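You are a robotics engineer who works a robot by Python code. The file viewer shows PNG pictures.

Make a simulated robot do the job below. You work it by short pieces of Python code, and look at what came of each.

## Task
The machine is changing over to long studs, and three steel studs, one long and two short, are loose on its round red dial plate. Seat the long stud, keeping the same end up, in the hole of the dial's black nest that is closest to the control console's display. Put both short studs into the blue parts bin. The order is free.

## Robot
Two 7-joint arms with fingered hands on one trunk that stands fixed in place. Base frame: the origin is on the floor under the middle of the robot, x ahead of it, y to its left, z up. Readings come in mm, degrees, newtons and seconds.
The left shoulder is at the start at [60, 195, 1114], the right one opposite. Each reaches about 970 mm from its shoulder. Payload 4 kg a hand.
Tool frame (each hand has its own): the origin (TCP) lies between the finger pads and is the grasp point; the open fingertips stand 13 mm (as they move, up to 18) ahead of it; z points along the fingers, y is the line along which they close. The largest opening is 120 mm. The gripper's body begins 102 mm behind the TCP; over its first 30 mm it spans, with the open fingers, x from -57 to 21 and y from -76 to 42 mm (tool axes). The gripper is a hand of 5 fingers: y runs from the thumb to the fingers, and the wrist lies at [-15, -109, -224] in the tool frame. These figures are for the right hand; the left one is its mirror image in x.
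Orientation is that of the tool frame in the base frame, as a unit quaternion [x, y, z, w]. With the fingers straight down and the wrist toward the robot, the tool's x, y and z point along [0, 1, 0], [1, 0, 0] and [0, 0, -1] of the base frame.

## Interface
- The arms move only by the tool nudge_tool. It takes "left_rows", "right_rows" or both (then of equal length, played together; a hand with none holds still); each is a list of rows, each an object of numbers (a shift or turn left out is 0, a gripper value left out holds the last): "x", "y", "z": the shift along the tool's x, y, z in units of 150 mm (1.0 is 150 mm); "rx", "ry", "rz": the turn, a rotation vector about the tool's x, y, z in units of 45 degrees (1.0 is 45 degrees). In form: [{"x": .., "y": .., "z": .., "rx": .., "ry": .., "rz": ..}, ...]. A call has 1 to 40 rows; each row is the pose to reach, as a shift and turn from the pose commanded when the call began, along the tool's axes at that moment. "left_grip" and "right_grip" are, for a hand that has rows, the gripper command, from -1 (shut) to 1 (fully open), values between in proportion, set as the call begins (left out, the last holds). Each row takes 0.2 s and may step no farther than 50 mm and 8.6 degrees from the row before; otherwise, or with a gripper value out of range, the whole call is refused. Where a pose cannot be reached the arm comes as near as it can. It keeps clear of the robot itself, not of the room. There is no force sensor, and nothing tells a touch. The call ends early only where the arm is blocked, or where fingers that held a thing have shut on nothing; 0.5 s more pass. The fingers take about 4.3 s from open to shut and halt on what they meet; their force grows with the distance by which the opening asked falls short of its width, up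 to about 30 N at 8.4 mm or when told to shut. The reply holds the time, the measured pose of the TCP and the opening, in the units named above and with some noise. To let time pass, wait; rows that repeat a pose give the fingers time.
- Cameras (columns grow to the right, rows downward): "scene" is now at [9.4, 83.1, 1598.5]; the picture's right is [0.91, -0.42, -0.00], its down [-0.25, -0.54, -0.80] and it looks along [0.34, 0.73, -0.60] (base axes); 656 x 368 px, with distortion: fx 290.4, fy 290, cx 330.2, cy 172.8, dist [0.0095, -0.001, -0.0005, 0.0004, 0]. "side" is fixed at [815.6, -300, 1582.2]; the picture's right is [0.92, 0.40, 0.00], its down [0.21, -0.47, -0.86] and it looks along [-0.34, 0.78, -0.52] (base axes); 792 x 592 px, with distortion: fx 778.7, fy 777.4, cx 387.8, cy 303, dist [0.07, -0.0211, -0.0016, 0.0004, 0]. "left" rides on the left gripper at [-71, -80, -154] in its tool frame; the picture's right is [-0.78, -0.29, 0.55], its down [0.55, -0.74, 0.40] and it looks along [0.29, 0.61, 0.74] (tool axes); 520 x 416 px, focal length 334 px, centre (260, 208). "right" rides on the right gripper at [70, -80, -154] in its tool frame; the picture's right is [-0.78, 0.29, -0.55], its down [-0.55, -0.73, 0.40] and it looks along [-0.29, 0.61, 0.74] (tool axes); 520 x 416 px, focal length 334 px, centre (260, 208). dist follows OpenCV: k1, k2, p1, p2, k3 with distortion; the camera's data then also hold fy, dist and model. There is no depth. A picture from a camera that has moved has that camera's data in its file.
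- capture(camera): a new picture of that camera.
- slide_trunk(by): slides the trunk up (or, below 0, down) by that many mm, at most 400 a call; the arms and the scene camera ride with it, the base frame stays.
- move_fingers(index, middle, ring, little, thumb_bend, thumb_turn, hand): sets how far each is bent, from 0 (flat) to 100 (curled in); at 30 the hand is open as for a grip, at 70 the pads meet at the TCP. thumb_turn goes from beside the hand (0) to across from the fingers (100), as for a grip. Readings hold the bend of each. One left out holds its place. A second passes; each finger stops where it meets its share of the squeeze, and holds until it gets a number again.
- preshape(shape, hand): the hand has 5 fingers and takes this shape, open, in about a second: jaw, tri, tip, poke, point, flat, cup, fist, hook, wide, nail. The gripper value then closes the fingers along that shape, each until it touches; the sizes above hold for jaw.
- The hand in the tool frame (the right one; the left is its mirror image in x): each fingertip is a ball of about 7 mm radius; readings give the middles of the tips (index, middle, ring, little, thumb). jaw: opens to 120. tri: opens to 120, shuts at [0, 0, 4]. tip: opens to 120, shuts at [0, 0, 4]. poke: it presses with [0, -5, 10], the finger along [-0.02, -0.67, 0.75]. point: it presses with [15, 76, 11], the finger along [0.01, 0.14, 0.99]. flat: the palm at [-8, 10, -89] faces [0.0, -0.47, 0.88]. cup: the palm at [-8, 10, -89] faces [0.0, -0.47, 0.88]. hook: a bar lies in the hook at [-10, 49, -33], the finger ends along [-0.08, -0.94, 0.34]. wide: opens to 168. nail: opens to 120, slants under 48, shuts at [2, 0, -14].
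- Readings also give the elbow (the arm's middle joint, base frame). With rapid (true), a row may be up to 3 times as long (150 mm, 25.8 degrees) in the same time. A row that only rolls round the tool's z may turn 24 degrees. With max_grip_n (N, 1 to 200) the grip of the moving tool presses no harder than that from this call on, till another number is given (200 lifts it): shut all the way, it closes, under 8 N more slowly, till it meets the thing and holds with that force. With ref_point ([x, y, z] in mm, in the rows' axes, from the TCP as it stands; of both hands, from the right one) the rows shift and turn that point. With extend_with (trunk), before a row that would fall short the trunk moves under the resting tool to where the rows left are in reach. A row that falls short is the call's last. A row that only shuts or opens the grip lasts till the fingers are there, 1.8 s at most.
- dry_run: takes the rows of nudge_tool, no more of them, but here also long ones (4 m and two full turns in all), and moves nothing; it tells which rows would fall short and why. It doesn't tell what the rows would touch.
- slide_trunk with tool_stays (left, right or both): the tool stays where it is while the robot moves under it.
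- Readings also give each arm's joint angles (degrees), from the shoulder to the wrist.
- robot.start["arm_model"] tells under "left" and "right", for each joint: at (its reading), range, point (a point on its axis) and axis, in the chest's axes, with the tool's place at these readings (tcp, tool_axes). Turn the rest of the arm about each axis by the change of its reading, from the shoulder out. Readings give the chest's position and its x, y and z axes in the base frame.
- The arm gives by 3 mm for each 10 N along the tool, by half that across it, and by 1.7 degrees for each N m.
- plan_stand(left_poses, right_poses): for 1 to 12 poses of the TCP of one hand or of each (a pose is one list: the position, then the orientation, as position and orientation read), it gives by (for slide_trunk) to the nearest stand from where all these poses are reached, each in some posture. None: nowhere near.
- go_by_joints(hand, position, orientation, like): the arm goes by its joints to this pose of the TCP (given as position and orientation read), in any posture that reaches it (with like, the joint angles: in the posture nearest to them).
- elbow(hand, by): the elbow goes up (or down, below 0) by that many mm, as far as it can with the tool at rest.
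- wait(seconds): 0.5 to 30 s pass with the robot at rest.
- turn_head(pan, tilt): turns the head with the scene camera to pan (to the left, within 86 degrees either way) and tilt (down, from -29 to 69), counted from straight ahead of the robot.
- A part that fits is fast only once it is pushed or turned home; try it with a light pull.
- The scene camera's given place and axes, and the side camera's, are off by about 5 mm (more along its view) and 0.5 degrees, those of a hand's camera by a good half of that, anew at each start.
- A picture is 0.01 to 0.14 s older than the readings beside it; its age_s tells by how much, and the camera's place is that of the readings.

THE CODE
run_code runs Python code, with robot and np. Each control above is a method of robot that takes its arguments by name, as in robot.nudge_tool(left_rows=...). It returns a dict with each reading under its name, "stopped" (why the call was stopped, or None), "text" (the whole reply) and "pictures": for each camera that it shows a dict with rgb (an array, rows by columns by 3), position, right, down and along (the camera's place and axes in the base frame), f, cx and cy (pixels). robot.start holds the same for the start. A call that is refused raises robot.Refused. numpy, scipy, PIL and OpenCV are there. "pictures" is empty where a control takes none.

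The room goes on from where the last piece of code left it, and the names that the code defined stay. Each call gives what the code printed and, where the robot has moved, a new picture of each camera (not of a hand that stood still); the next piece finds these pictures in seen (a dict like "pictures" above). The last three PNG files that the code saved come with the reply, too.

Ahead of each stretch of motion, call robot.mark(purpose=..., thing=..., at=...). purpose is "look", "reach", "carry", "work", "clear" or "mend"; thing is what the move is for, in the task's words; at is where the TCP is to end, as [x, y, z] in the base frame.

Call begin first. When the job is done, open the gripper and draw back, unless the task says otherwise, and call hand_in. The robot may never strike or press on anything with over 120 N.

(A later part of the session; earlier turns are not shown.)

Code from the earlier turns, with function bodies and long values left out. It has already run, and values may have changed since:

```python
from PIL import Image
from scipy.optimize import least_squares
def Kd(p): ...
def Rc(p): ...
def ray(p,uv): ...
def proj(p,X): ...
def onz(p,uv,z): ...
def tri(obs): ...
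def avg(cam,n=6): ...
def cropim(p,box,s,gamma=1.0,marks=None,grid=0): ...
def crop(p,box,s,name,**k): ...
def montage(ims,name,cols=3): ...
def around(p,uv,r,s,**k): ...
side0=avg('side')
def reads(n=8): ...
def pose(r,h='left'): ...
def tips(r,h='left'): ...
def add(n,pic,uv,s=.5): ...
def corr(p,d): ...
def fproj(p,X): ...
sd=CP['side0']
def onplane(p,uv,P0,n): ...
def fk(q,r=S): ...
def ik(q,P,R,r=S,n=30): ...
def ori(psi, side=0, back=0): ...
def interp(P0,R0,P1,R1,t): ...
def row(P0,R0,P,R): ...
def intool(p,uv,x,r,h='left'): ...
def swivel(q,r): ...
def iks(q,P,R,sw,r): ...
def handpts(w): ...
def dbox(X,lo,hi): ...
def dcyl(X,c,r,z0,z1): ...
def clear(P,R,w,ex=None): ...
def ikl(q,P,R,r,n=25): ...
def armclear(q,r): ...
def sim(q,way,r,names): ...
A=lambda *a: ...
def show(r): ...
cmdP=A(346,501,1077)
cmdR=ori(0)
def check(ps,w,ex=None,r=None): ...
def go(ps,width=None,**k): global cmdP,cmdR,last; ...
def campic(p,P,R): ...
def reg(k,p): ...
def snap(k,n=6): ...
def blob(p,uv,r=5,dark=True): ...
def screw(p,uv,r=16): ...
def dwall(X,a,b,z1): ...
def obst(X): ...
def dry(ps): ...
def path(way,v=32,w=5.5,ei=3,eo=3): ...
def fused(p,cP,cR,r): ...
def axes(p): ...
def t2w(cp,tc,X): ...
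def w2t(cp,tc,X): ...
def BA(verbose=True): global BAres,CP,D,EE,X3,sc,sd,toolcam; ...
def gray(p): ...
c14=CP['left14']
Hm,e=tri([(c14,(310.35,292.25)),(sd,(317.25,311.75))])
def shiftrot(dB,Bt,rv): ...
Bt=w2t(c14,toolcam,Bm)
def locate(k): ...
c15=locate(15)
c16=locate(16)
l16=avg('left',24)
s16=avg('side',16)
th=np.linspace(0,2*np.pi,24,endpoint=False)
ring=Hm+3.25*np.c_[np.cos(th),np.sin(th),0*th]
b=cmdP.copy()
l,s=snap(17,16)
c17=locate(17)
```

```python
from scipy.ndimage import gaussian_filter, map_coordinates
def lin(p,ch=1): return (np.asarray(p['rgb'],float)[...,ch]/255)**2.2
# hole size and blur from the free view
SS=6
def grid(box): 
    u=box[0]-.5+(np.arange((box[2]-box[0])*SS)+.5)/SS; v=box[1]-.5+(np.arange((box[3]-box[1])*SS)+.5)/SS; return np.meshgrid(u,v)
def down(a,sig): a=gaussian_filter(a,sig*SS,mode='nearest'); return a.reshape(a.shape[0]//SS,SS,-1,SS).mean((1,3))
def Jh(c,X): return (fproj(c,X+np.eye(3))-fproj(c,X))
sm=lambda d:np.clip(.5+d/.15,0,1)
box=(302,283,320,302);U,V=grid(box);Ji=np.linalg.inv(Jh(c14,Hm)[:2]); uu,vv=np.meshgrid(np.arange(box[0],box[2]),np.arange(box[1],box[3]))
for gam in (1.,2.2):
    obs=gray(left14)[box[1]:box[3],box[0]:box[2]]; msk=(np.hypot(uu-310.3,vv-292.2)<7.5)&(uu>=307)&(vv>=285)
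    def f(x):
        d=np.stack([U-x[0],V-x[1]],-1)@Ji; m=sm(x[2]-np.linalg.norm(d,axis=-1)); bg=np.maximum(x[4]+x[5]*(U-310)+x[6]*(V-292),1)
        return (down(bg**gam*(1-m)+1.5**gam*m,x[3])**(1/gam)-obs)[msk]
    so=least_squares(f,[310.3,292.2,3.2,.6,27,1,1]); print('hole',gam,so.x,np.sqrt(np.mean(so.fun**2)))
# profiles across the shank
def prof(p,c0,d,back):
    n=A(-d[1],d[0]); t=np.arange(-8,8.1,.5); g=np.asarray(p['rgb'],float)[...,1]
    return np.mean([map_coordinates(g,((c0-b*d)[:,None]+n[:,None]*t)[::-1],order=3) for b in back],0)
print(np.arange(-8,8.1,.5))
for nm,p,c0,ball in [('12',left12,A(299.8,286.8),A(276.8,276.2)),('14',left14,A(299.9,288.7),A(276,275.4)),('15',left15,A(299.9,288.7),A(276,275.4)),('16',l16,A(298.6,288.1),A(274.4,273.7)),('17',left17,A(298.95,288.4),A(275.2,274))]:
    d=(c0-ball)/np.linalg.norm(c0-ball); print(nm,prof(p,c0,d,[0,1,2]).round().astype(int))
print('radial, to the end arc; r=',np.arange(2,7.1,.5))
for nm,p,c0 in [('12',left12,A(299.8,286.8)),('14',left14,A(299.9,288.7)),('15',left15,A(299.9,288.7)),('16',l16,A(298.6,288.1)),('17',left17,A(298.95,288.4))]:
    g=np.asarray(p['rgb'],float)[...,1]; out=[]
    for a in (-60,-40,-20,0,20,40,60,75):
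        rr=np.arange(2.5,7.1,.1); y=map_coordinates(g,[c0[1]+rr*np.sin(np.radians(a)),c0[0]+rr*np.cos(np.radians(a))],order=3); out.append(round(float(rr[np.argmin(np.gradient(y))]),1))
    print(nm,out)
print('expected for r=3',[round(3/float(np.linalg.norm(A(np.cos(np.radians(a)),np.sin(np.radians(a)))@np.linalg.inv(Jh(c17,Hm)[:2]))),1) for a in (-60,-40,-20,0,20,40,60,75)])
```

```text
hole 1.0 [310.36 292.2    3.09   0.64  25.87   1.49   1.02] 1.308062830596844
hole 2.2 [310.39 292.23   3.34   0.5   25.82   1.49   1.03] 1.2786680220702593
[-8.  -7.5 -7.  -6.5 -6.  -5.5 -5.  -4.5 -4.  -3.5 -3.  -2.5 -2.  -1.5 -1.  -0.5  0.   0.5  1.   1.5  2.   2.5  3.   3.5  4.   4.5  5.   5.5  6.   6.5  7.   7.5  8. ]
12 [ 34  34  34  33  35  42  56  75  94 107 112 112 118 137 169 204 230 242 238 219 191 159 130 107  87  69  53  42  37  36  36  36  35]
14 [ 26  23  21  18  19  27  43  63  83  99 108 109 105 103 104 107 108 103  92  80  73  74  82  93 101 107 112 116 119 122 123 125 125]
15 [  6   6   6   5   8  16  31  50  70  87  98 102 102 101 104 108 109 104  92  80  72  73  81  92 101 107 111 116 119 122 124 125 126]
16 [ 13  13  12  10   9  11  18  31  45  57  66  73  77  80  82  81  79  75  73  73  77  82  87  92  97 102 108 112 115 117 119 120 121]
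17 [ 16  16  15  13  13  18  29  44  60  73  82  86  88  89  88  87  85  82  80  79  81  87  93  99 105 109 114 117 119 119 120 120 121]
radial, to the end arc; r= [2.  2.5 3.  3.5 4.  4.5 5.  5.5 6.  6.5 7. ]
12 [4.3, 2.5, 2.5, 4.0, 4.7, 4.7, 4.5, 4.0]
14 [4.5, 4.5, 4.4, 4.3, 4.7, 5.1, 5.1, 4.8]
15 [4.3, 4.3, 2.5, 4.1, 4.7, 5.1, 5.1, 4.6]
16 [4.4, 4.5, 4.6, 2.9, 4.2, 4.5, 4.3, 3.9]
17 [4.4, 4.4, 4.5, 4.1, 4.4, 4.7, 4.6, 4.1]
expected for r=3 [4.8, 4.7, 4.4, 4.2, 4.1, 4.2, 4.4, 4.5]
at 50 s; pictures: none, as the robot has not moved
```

```python
b=cmdP.copy(); d=A(.1,-.42,0)
robot.mark(purpose='carry',thing='long stud',at=[float(v) for v in b+d+A(0,0,-12)])
r=go([(b+d+A(0,0,-z),cmdR) for z in (.5,1.3,2.2,3.0,3.8)])
l,s=snap(18,12)
c18=locate(18); print('hole px',fproj(c18,Hm),'tcp-cmd',t2w(c18,toolcam,np.zeros(3))-cmdP,'bottom if unmoved',t2w(c18,toolcam,Bt)-Hm)
print([blob(p,(279,276.5),2,False) for p in (left16,left17,left18)],[blob(p,(301.5,290.5),3,False) for p in (left16,left17,left18)])
montage([cropim(p,(266,264,318,302),12,grid=5,gamma=.5) for p in (left17,left18)]+[cropim(left18,(290,278,318,300),20,grid=5,gamma=.45,marks=fproj(c18,ring)),cropim(side18,(308,302,326,318),28,grid=5,gamma=.5,marks=fproj(sd,ring))],'a.png',2)
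```

```text
stopped None
time 51.2
left_position [318.9, 560.7, 996.5]
left_orientation [0.765, 0.644, 0.017, 0.019]
left_grip_width 0.0
left_bend [70.0, 71.0, 100.0, 100.0, 71.0, 100.0]
left_fingertips [[-9.8, 6.0, 4.9], [9.1, 5.0, 5.2], [24.0, -7.9, -76.3], [37.0, -7.8, -82.3], [0.0, -6.8, 2.6]]
left_joint angles [36.0, -12.0, -14.9, 102.7, 24.3, 57.4, -76.2]
left_elbow [24.0, 303.0, 1318.7]
chest position [0.5, 1.9, 984.1]
cmd [319.69 561.69 995.12] diff [-0.79 -0.99  1.38] [-0.12  0.41  0.18]
fit [0.   0.14 0.59 0.12 0.02 0.1 ] [[-0.14, 0.01], [0.03, -0.04], [0.12, 0.15], [-0.03, -0.15]]
hole px [297.51 288.33] tcp-cmd [-0.75 -0.95  0.51] bottom if unmoved [-0.37 -0.85 -1.92]
[array([277.54, 275.95]), array([278.44, 276.21]), array([278.43, 276.2 ])] [array([300.26, 290.1 ]), array([300.77, 290.4 ]), array([299.21, 289.91])]
at 51 s; pictures: scene, left, side, a.png
```

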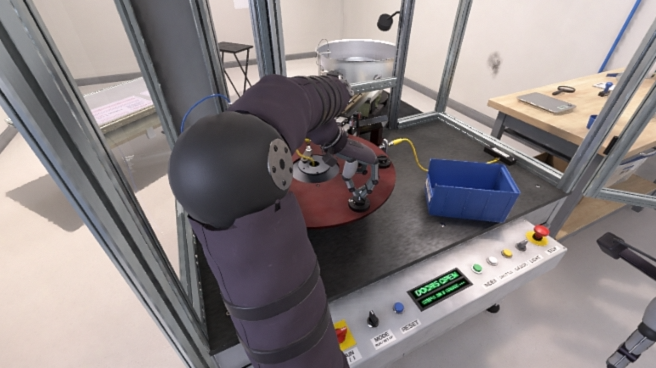

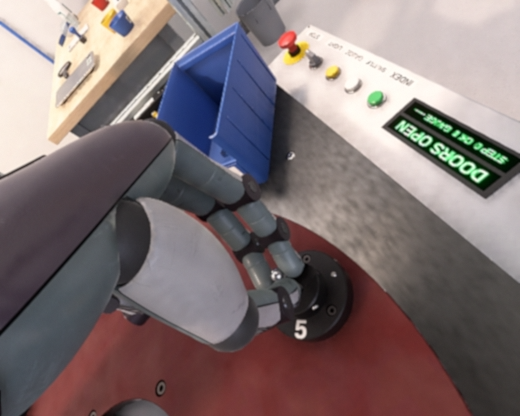

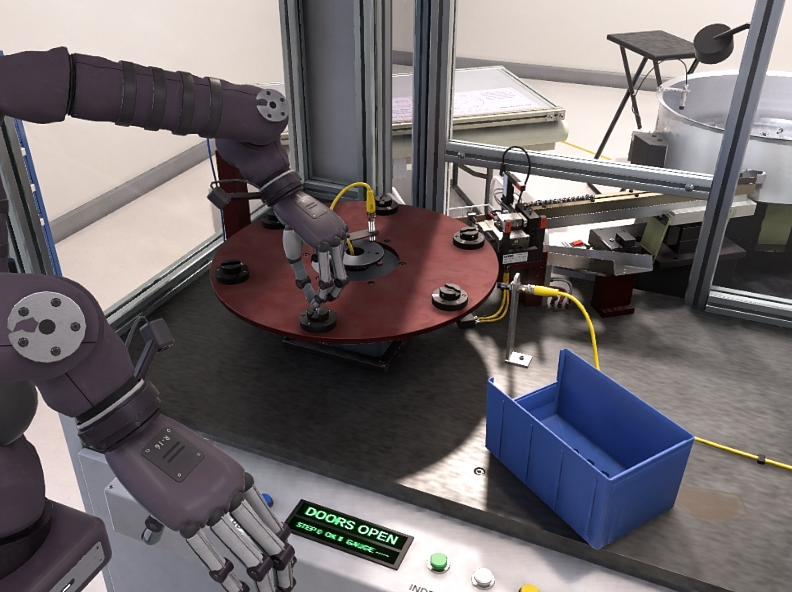

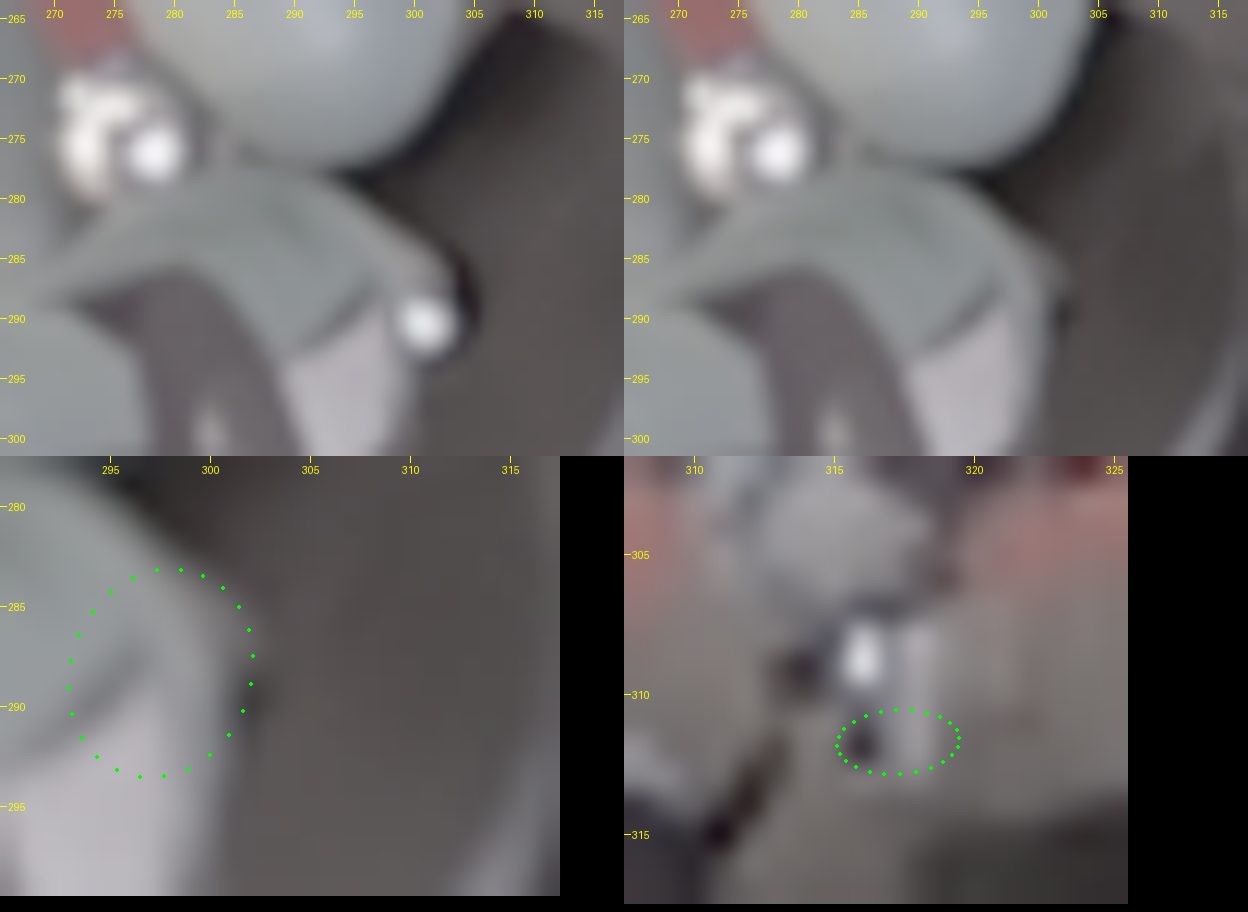

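```python
b=cmdP.copy()
r=go([(b+A(-.2,.3,-8.5)*t,cmdR) for t in (.15,.37,.62,.85,1)])
l,s=snap(19,10)
c19=locate(19); print('hole px',fproj(c19,Hm),'tcp-cmd',t2w(c19,toolcam,np.zeros(3))-cmdP,'bottom if unmoved',t2w(c19,toolcam,Bt)-Hm)
print([blob(p,(279,276.5),2,False) for p in (left17,left18,left19)])
montage([cropim(p,(266,264,318,302),12,grid=5,gamma=.5) for p in (left18,left19)]+[cropim(p,(300,294,336,322),17,grid=5,gamma=.5) for p in (side18,side19)],'a.png',2)
```

```text
stopped None
time 52.3
left_position [318.3, 561.7, 988.3]
left_orientation [0.765, 0.644, 0.017, 0.019]
left_grip_width 0.0
left_bend [70.0, 71.0, 100.0, 100.0, 71.0, 100.0]
left_fingertips [[-9.8, 6.0, 4.9], [9.1, 5.0, 5.2], [24.0, -7.9, -76.3], [37.0, -7.8, -82.3], [-0.7, -6.5, 2.7]]
left_joint angles [36.0, -11.5, -15.5, 103.3, 25.0, 56.6, -77.4]
left_elbow [21.0, 304.7, 1322.9]
chest position [0.5, 1.8, 984.1]
cmd [319.49 561.99 986.62] diff [-1.19 -0.29  1.68] [-0.12  0.41  0.18]
fit [ 0.64 -0.07  0.65  0.07  0.    0.1 ] [[-0.14, 0.15], [0.19, -0.1], [-0.03, 0.05], [-0.04, -0.12]]
hole px [291.26 284.21] tcp-cmd [-0.73 -0.92  0.88] bottom if unmoved [ -0.55  -0.52 -10.06]
[array([278.44, 276.21]), array([278.43, 276.2 ]), array([278.4 , 276.17])]
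at 52 s; pictures: scene, left, side, a.png
```

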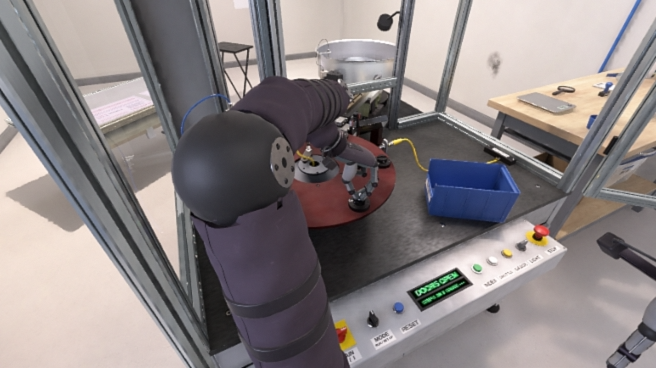

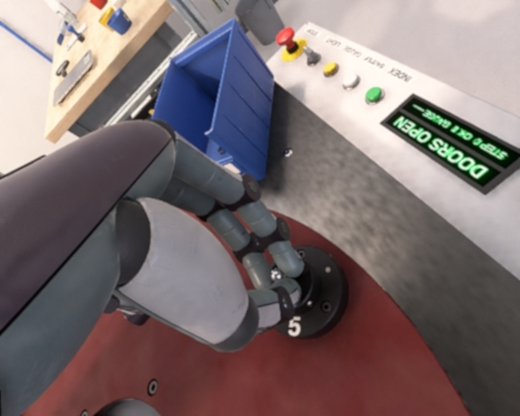

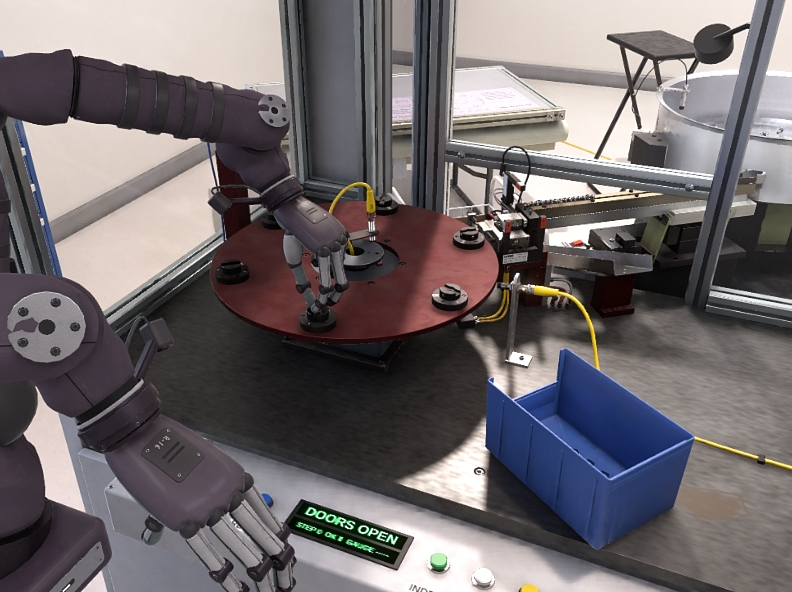

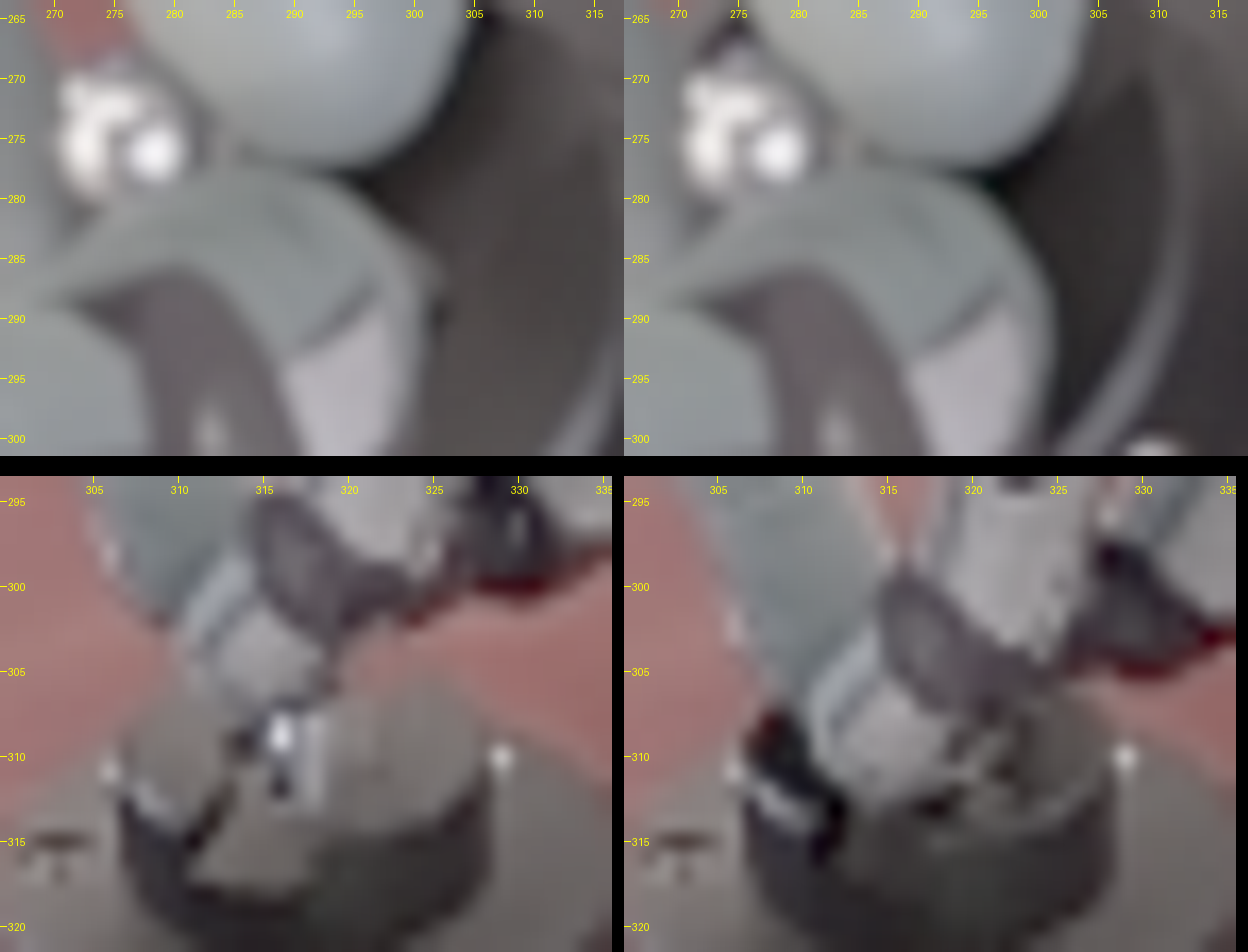

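```python
robot.mark(purpose='clear',thing='long stud',at=[float(v) for v in cmdP])
r=go([(cmdP,cmdR)],width=26)
l,s=snap(20,12); scene20=avg('scene',8)
c20=locate(20); ax=np.array([Hm+[0,0,z] for z in (0,5,10,15,20)])
montage([cropim(l,(262,256,318,308),12,grid=5,gamma=.55,marks=fproj(c20,ax)),cropim(s,(300,292,336,326),18,grid=5,gamma=.55,marks=fproj(sd,ax))],'a.png',2)
print(fproj(c20,ax),fproj(sd,ax))
```

```text
stopped None
time 53.3
left_position [318.9, 561.5, 987.3]
left_orientation [0.765, 0.644, 0.017, 0.019]
left_grip_width 27.1
left_bend [61.0, 61.0, 95.0, 96.0, 61.0, 100.0]
left_fingertips [[-9.3, 19.7, 4.1], [8.3, 20.3, 5.0], [23.8, -10.9, -65.6], [37.7, -11.2, -73.1], [0.0, -21.2, 3.1]]
left_joint angles [36.0, -11.4, -15.5, 103.3, 25.0, 56.6, -77.4]
left_elbow [21.0, 304.7, 1322.9]
chest position [0.5, 1.9, 984.0]
cmd [319.49 561.99 986.62] diff [-0.59 -0.49  0.68] [-0.12  0.41  0.18]
fit [-1.15 -0.16 -0.32  0.12  0.25  0.08] [[0.32, -0.05], [0.42, -0.6], [-0.9, 0.74], [0.22, -0.12]]
[[291.59 283.65]
 [287.44 281.34]
 [283.14 278.95]
 [278.69 276.48]
 [274.06 273.9 ]] [[317.3  311.72]
 [317.13 308.87]
 [316.96 306.02]
 [316.8  303.15]
 [316.63 300.27]]
at 53 s; pictures: scene, left, side, a.png
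```

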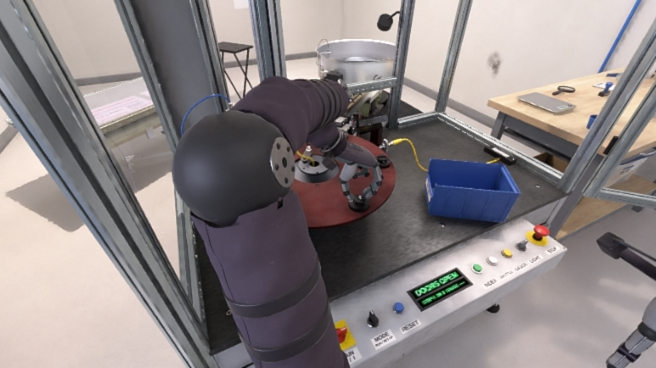

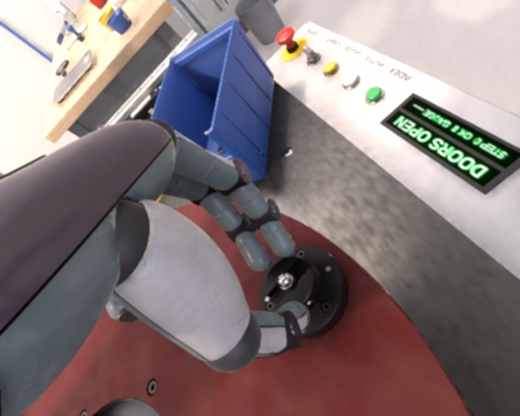

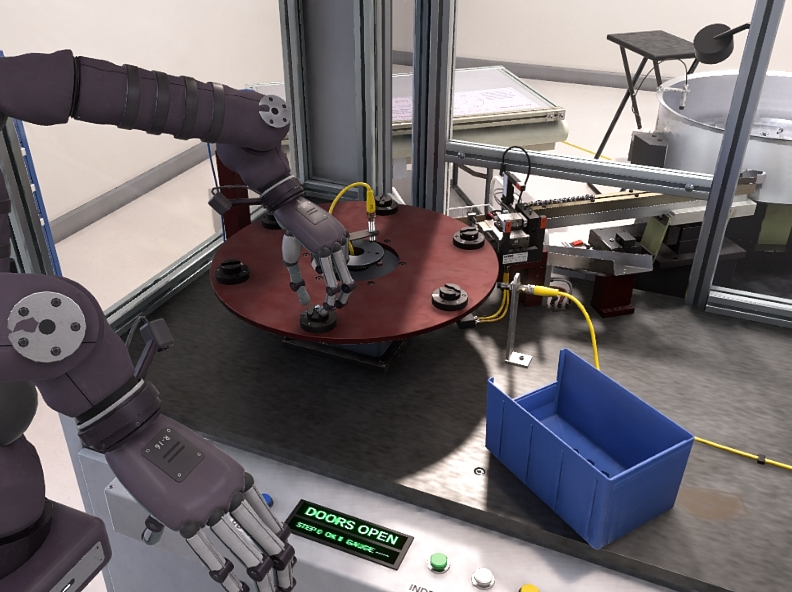

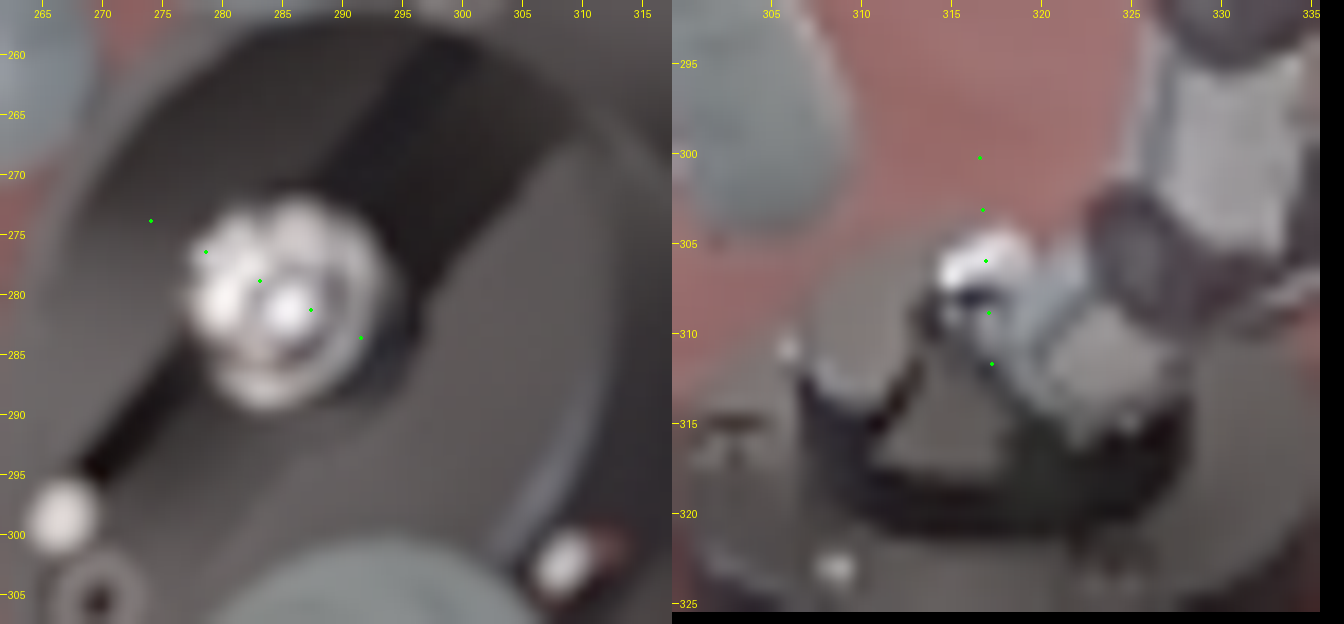

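```python
h12=blob(left12,(280,278),2,False); h20=blob(left20,(286,281),2,False); print(h12,h20)
bc=h20-(h12-A(276.8,276.2))*.96
print('   ',np.arange(399,409))
for v in range(290,300): print(v,gray(side12)[v,399:409].round().astype(int))
print('   ',np.arange(312,322))
for v in range(302,312): print(v,gray(side20)[v,312:322].round().astype(int))
for vv_ in (306.5,306.8):
    X,e=tri([(c19,bc),(sd,(317.0,vv_))]); print('ball now',X,X-Hm,e)
print('ball on plate',tri([(CP['left12'],(276.8,276.2)),(sd,(403.8,294.9))]))
montage([cropim(left3,(262,262,316,292),12,grid=5,gamma=.5),cropim(left7,(262,262,316,292),12,grid=5,gamma=.5),cropim(left12,(262,264,316,294),12,grid=5,gamma=.5),cropim(left20,(262,266,316,296),12,grid=5,gamma=.4)],'a.png',2)
```

```text
[279.87 278.21] [285.54 281.3 ]
    [399 400 401 402 403 404 405 406 407 408]
290 [45 46 46 46 47 47 47 47 47 46]
291 [45 45 46 45 44 45 46 46 47 46]
292 [45 46 45 40 43 45 40 43 46 48]
293 [ 45  45  41  48 134 126  80  43  47  50]
294 [ 46  43  43  79  94 115 211  57  44  52]
295 [ 45  42  78 181 148 146 125 117  47  52]
296 [ 44  43  48  72  48  93 112  77  55  54]
297 [ 43  42  47  63  59  97 166 123  51  53]
298 [43 42 38 39 48 53 54 53 42 51]
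299 [40 40 39 36 45 52 31 44 51 71]
    [312 313 314 315 316 317 318 319 320 321]
302 [70 70 70 70 70 70 71 73 75 78]
303 [71 71 71 73 71 70 71 72 74 74]
304 [69 71 70 70 72 82 98 75 68 69]
305 [ 70  70  66  71 114 172 172 119  65  84]
306 [ 68  68  66 170 199 201 148 136  87 103]
307 [ 70  71  71 207 126 101 115 114 100 105]
308 [ 73  56  28  48  16  28  58  95 100  91]
309 [ 70  29  18  72  45  87  68 102  92  67]
310 [73 36 14 33 42 82 79 93 67 58]
311 [73 39 33 29 28 53 61 69 50 80]
ball now [321.25 560.73 979.37] [ 0.27 -0.03  9.45] [0.2654353555443123, 0.2654353555442336]
ball now [321.36 560.72 979.  ] [ 0.38 -0.04  9.08] [0.41604886343081543, 0.41604886343099806]
ball on plate (array([425.96, 644.25, 978.4 ]), [0.017076557222865926, 0.01707655722319502])
at 53 s; pictures: a.png
```

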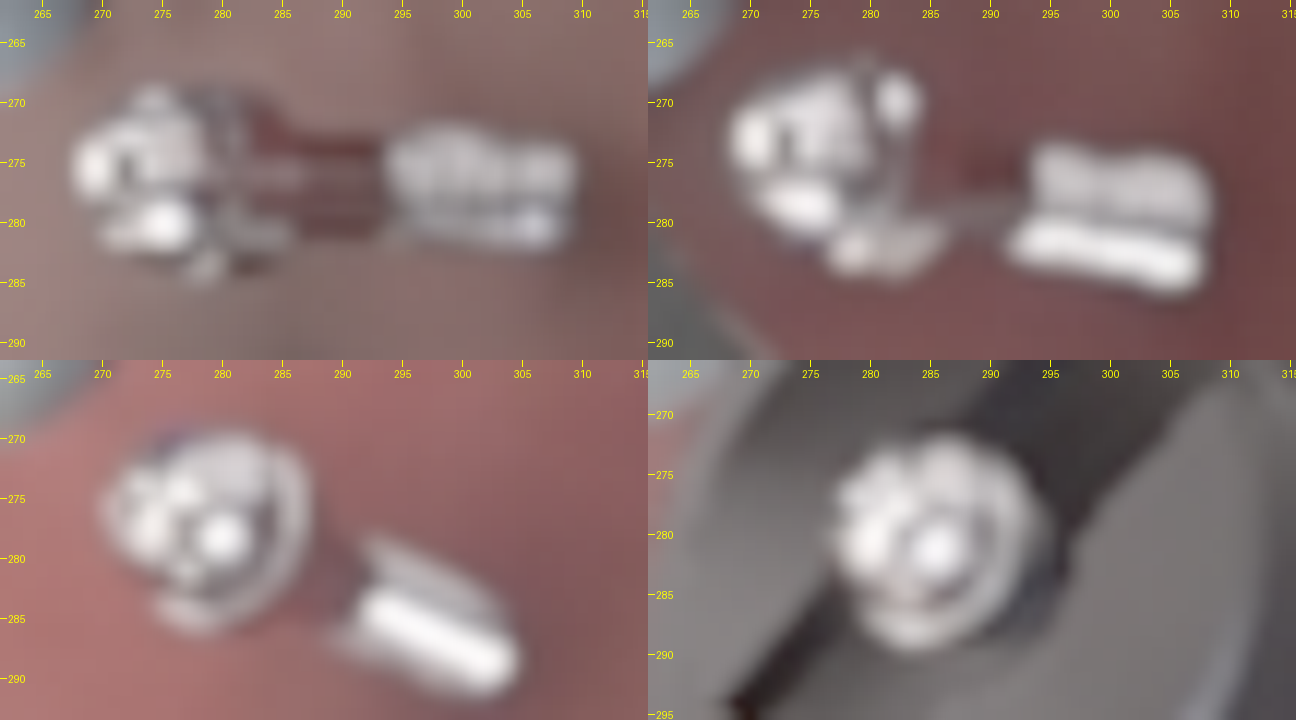

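```python
endP=A(335,480,1110)
ps=path([(cmdP,cmdR),(cmdP+A(0,-1,35),cmdR),(A(325,535,1075),ori(-8)),(endP,ori(-5))],v=22,ei=3,eo=4); check(ps,lambda i:min(120,27+6*i)); assert dry(ps)
robot.mark(purpose='clear',thing='long stud',at=[float(v) for v in endP])
r=go(ps,width=120)
l,s=snap(21,8)
montage([cropim(p,(296,296,340,336),14,grid=5,gamma=.55) for p in (side0,side21)],'a.png',2)
df=np.abs(gray(side21)-gray(side0)); Image.fromarray(np.clip(df*4,0,255).astype(np.uint8)).save('b.png')
crop(l,(0,0,520,416),2,'c.png',gamma=.8)
```

```text
10 rows {'garm': 219, 'gpost': 266, 'gcyl': 196, 'probe': 246, 'wall': 242, 'cable': 127, 'hub': 118, 'dial': 31, 'nest': 9, 'bin': 230, 'stand': 234, 'arm': 102} q [ 37. -24.   5. 102.  11.  62. -46.] elbow [ -24.  247. 1325.]
every row is in reach
stopped None
time 55.9
left_position [333.2, 478.5, 1109.8]
left_orientation [0.737, 0.676, -0.002, 0.0]
left_grip_width 119.6
left_bend [30.0, 30.0, 95.0, 96.0, 30.0, 97.0]
left_fingertips [[-8.5, 66.8, 4.5], [8.9, 66.9, 5.4], [23.8, -10.9, -65.6], [37.7, -11.2, -73.1], [0.5, -67.0, 1.2]]
left_joint angles [36.7, -24.2, 4.2, 102.7, 10.2, 62.6, -45.5]
left_elbow [-27.7, 245.2, 1324.4]
chest position [0.4, 1.6, 984.1]
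cmd [ 335.  480. 1110.] diff [-1.8 -1.5 -0.2] [-0.15  0.17  0.06]
at 56 s; pictures: scene, left, side, a.png, b.png, c.png
```

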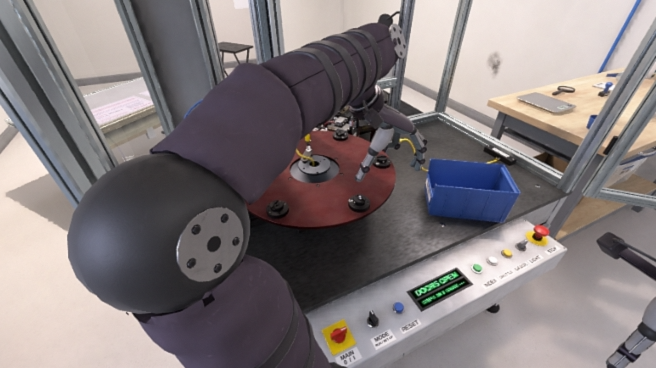

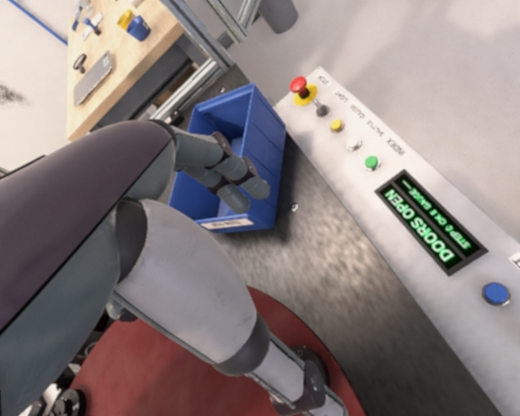

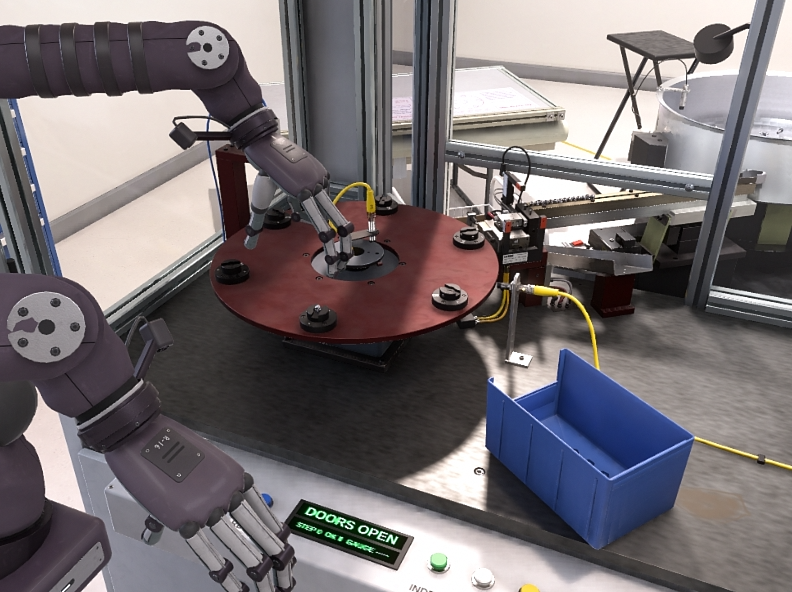

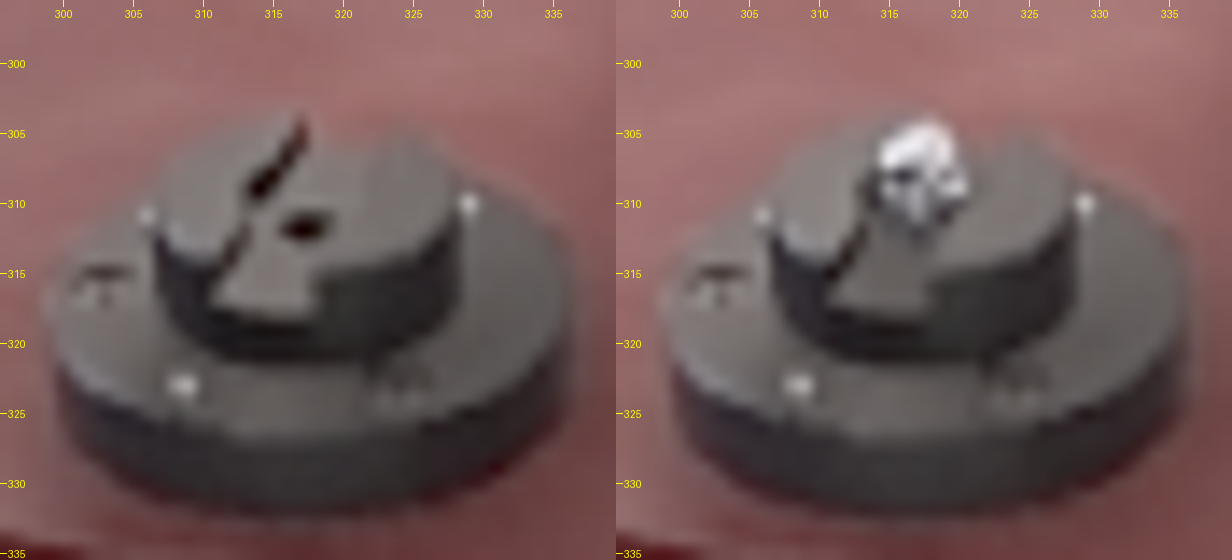

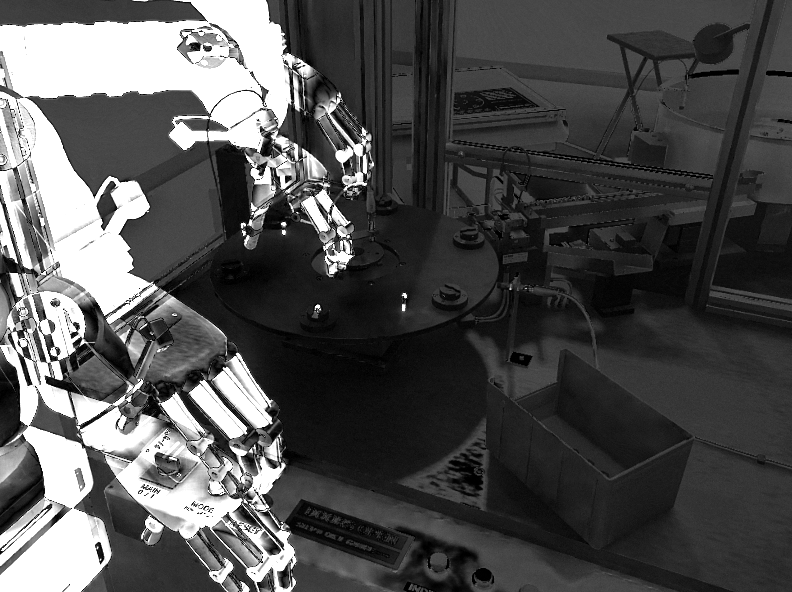

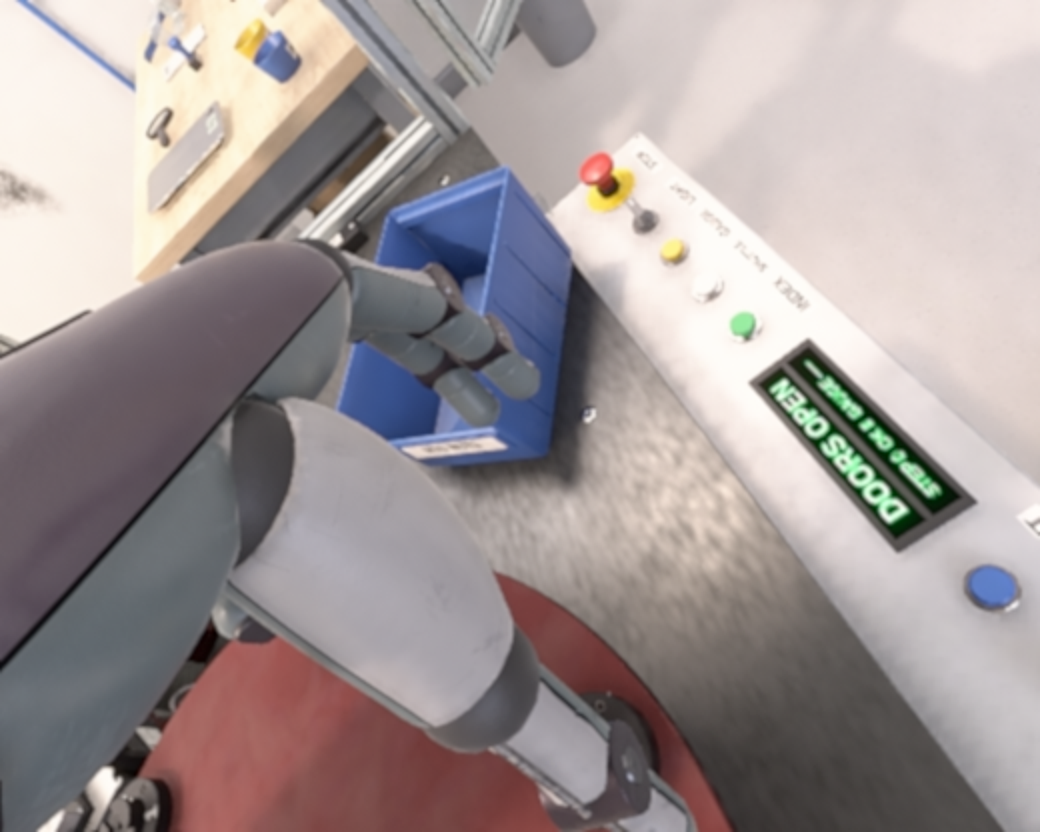

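Request:
hand_in()

```text
Handed in.
```

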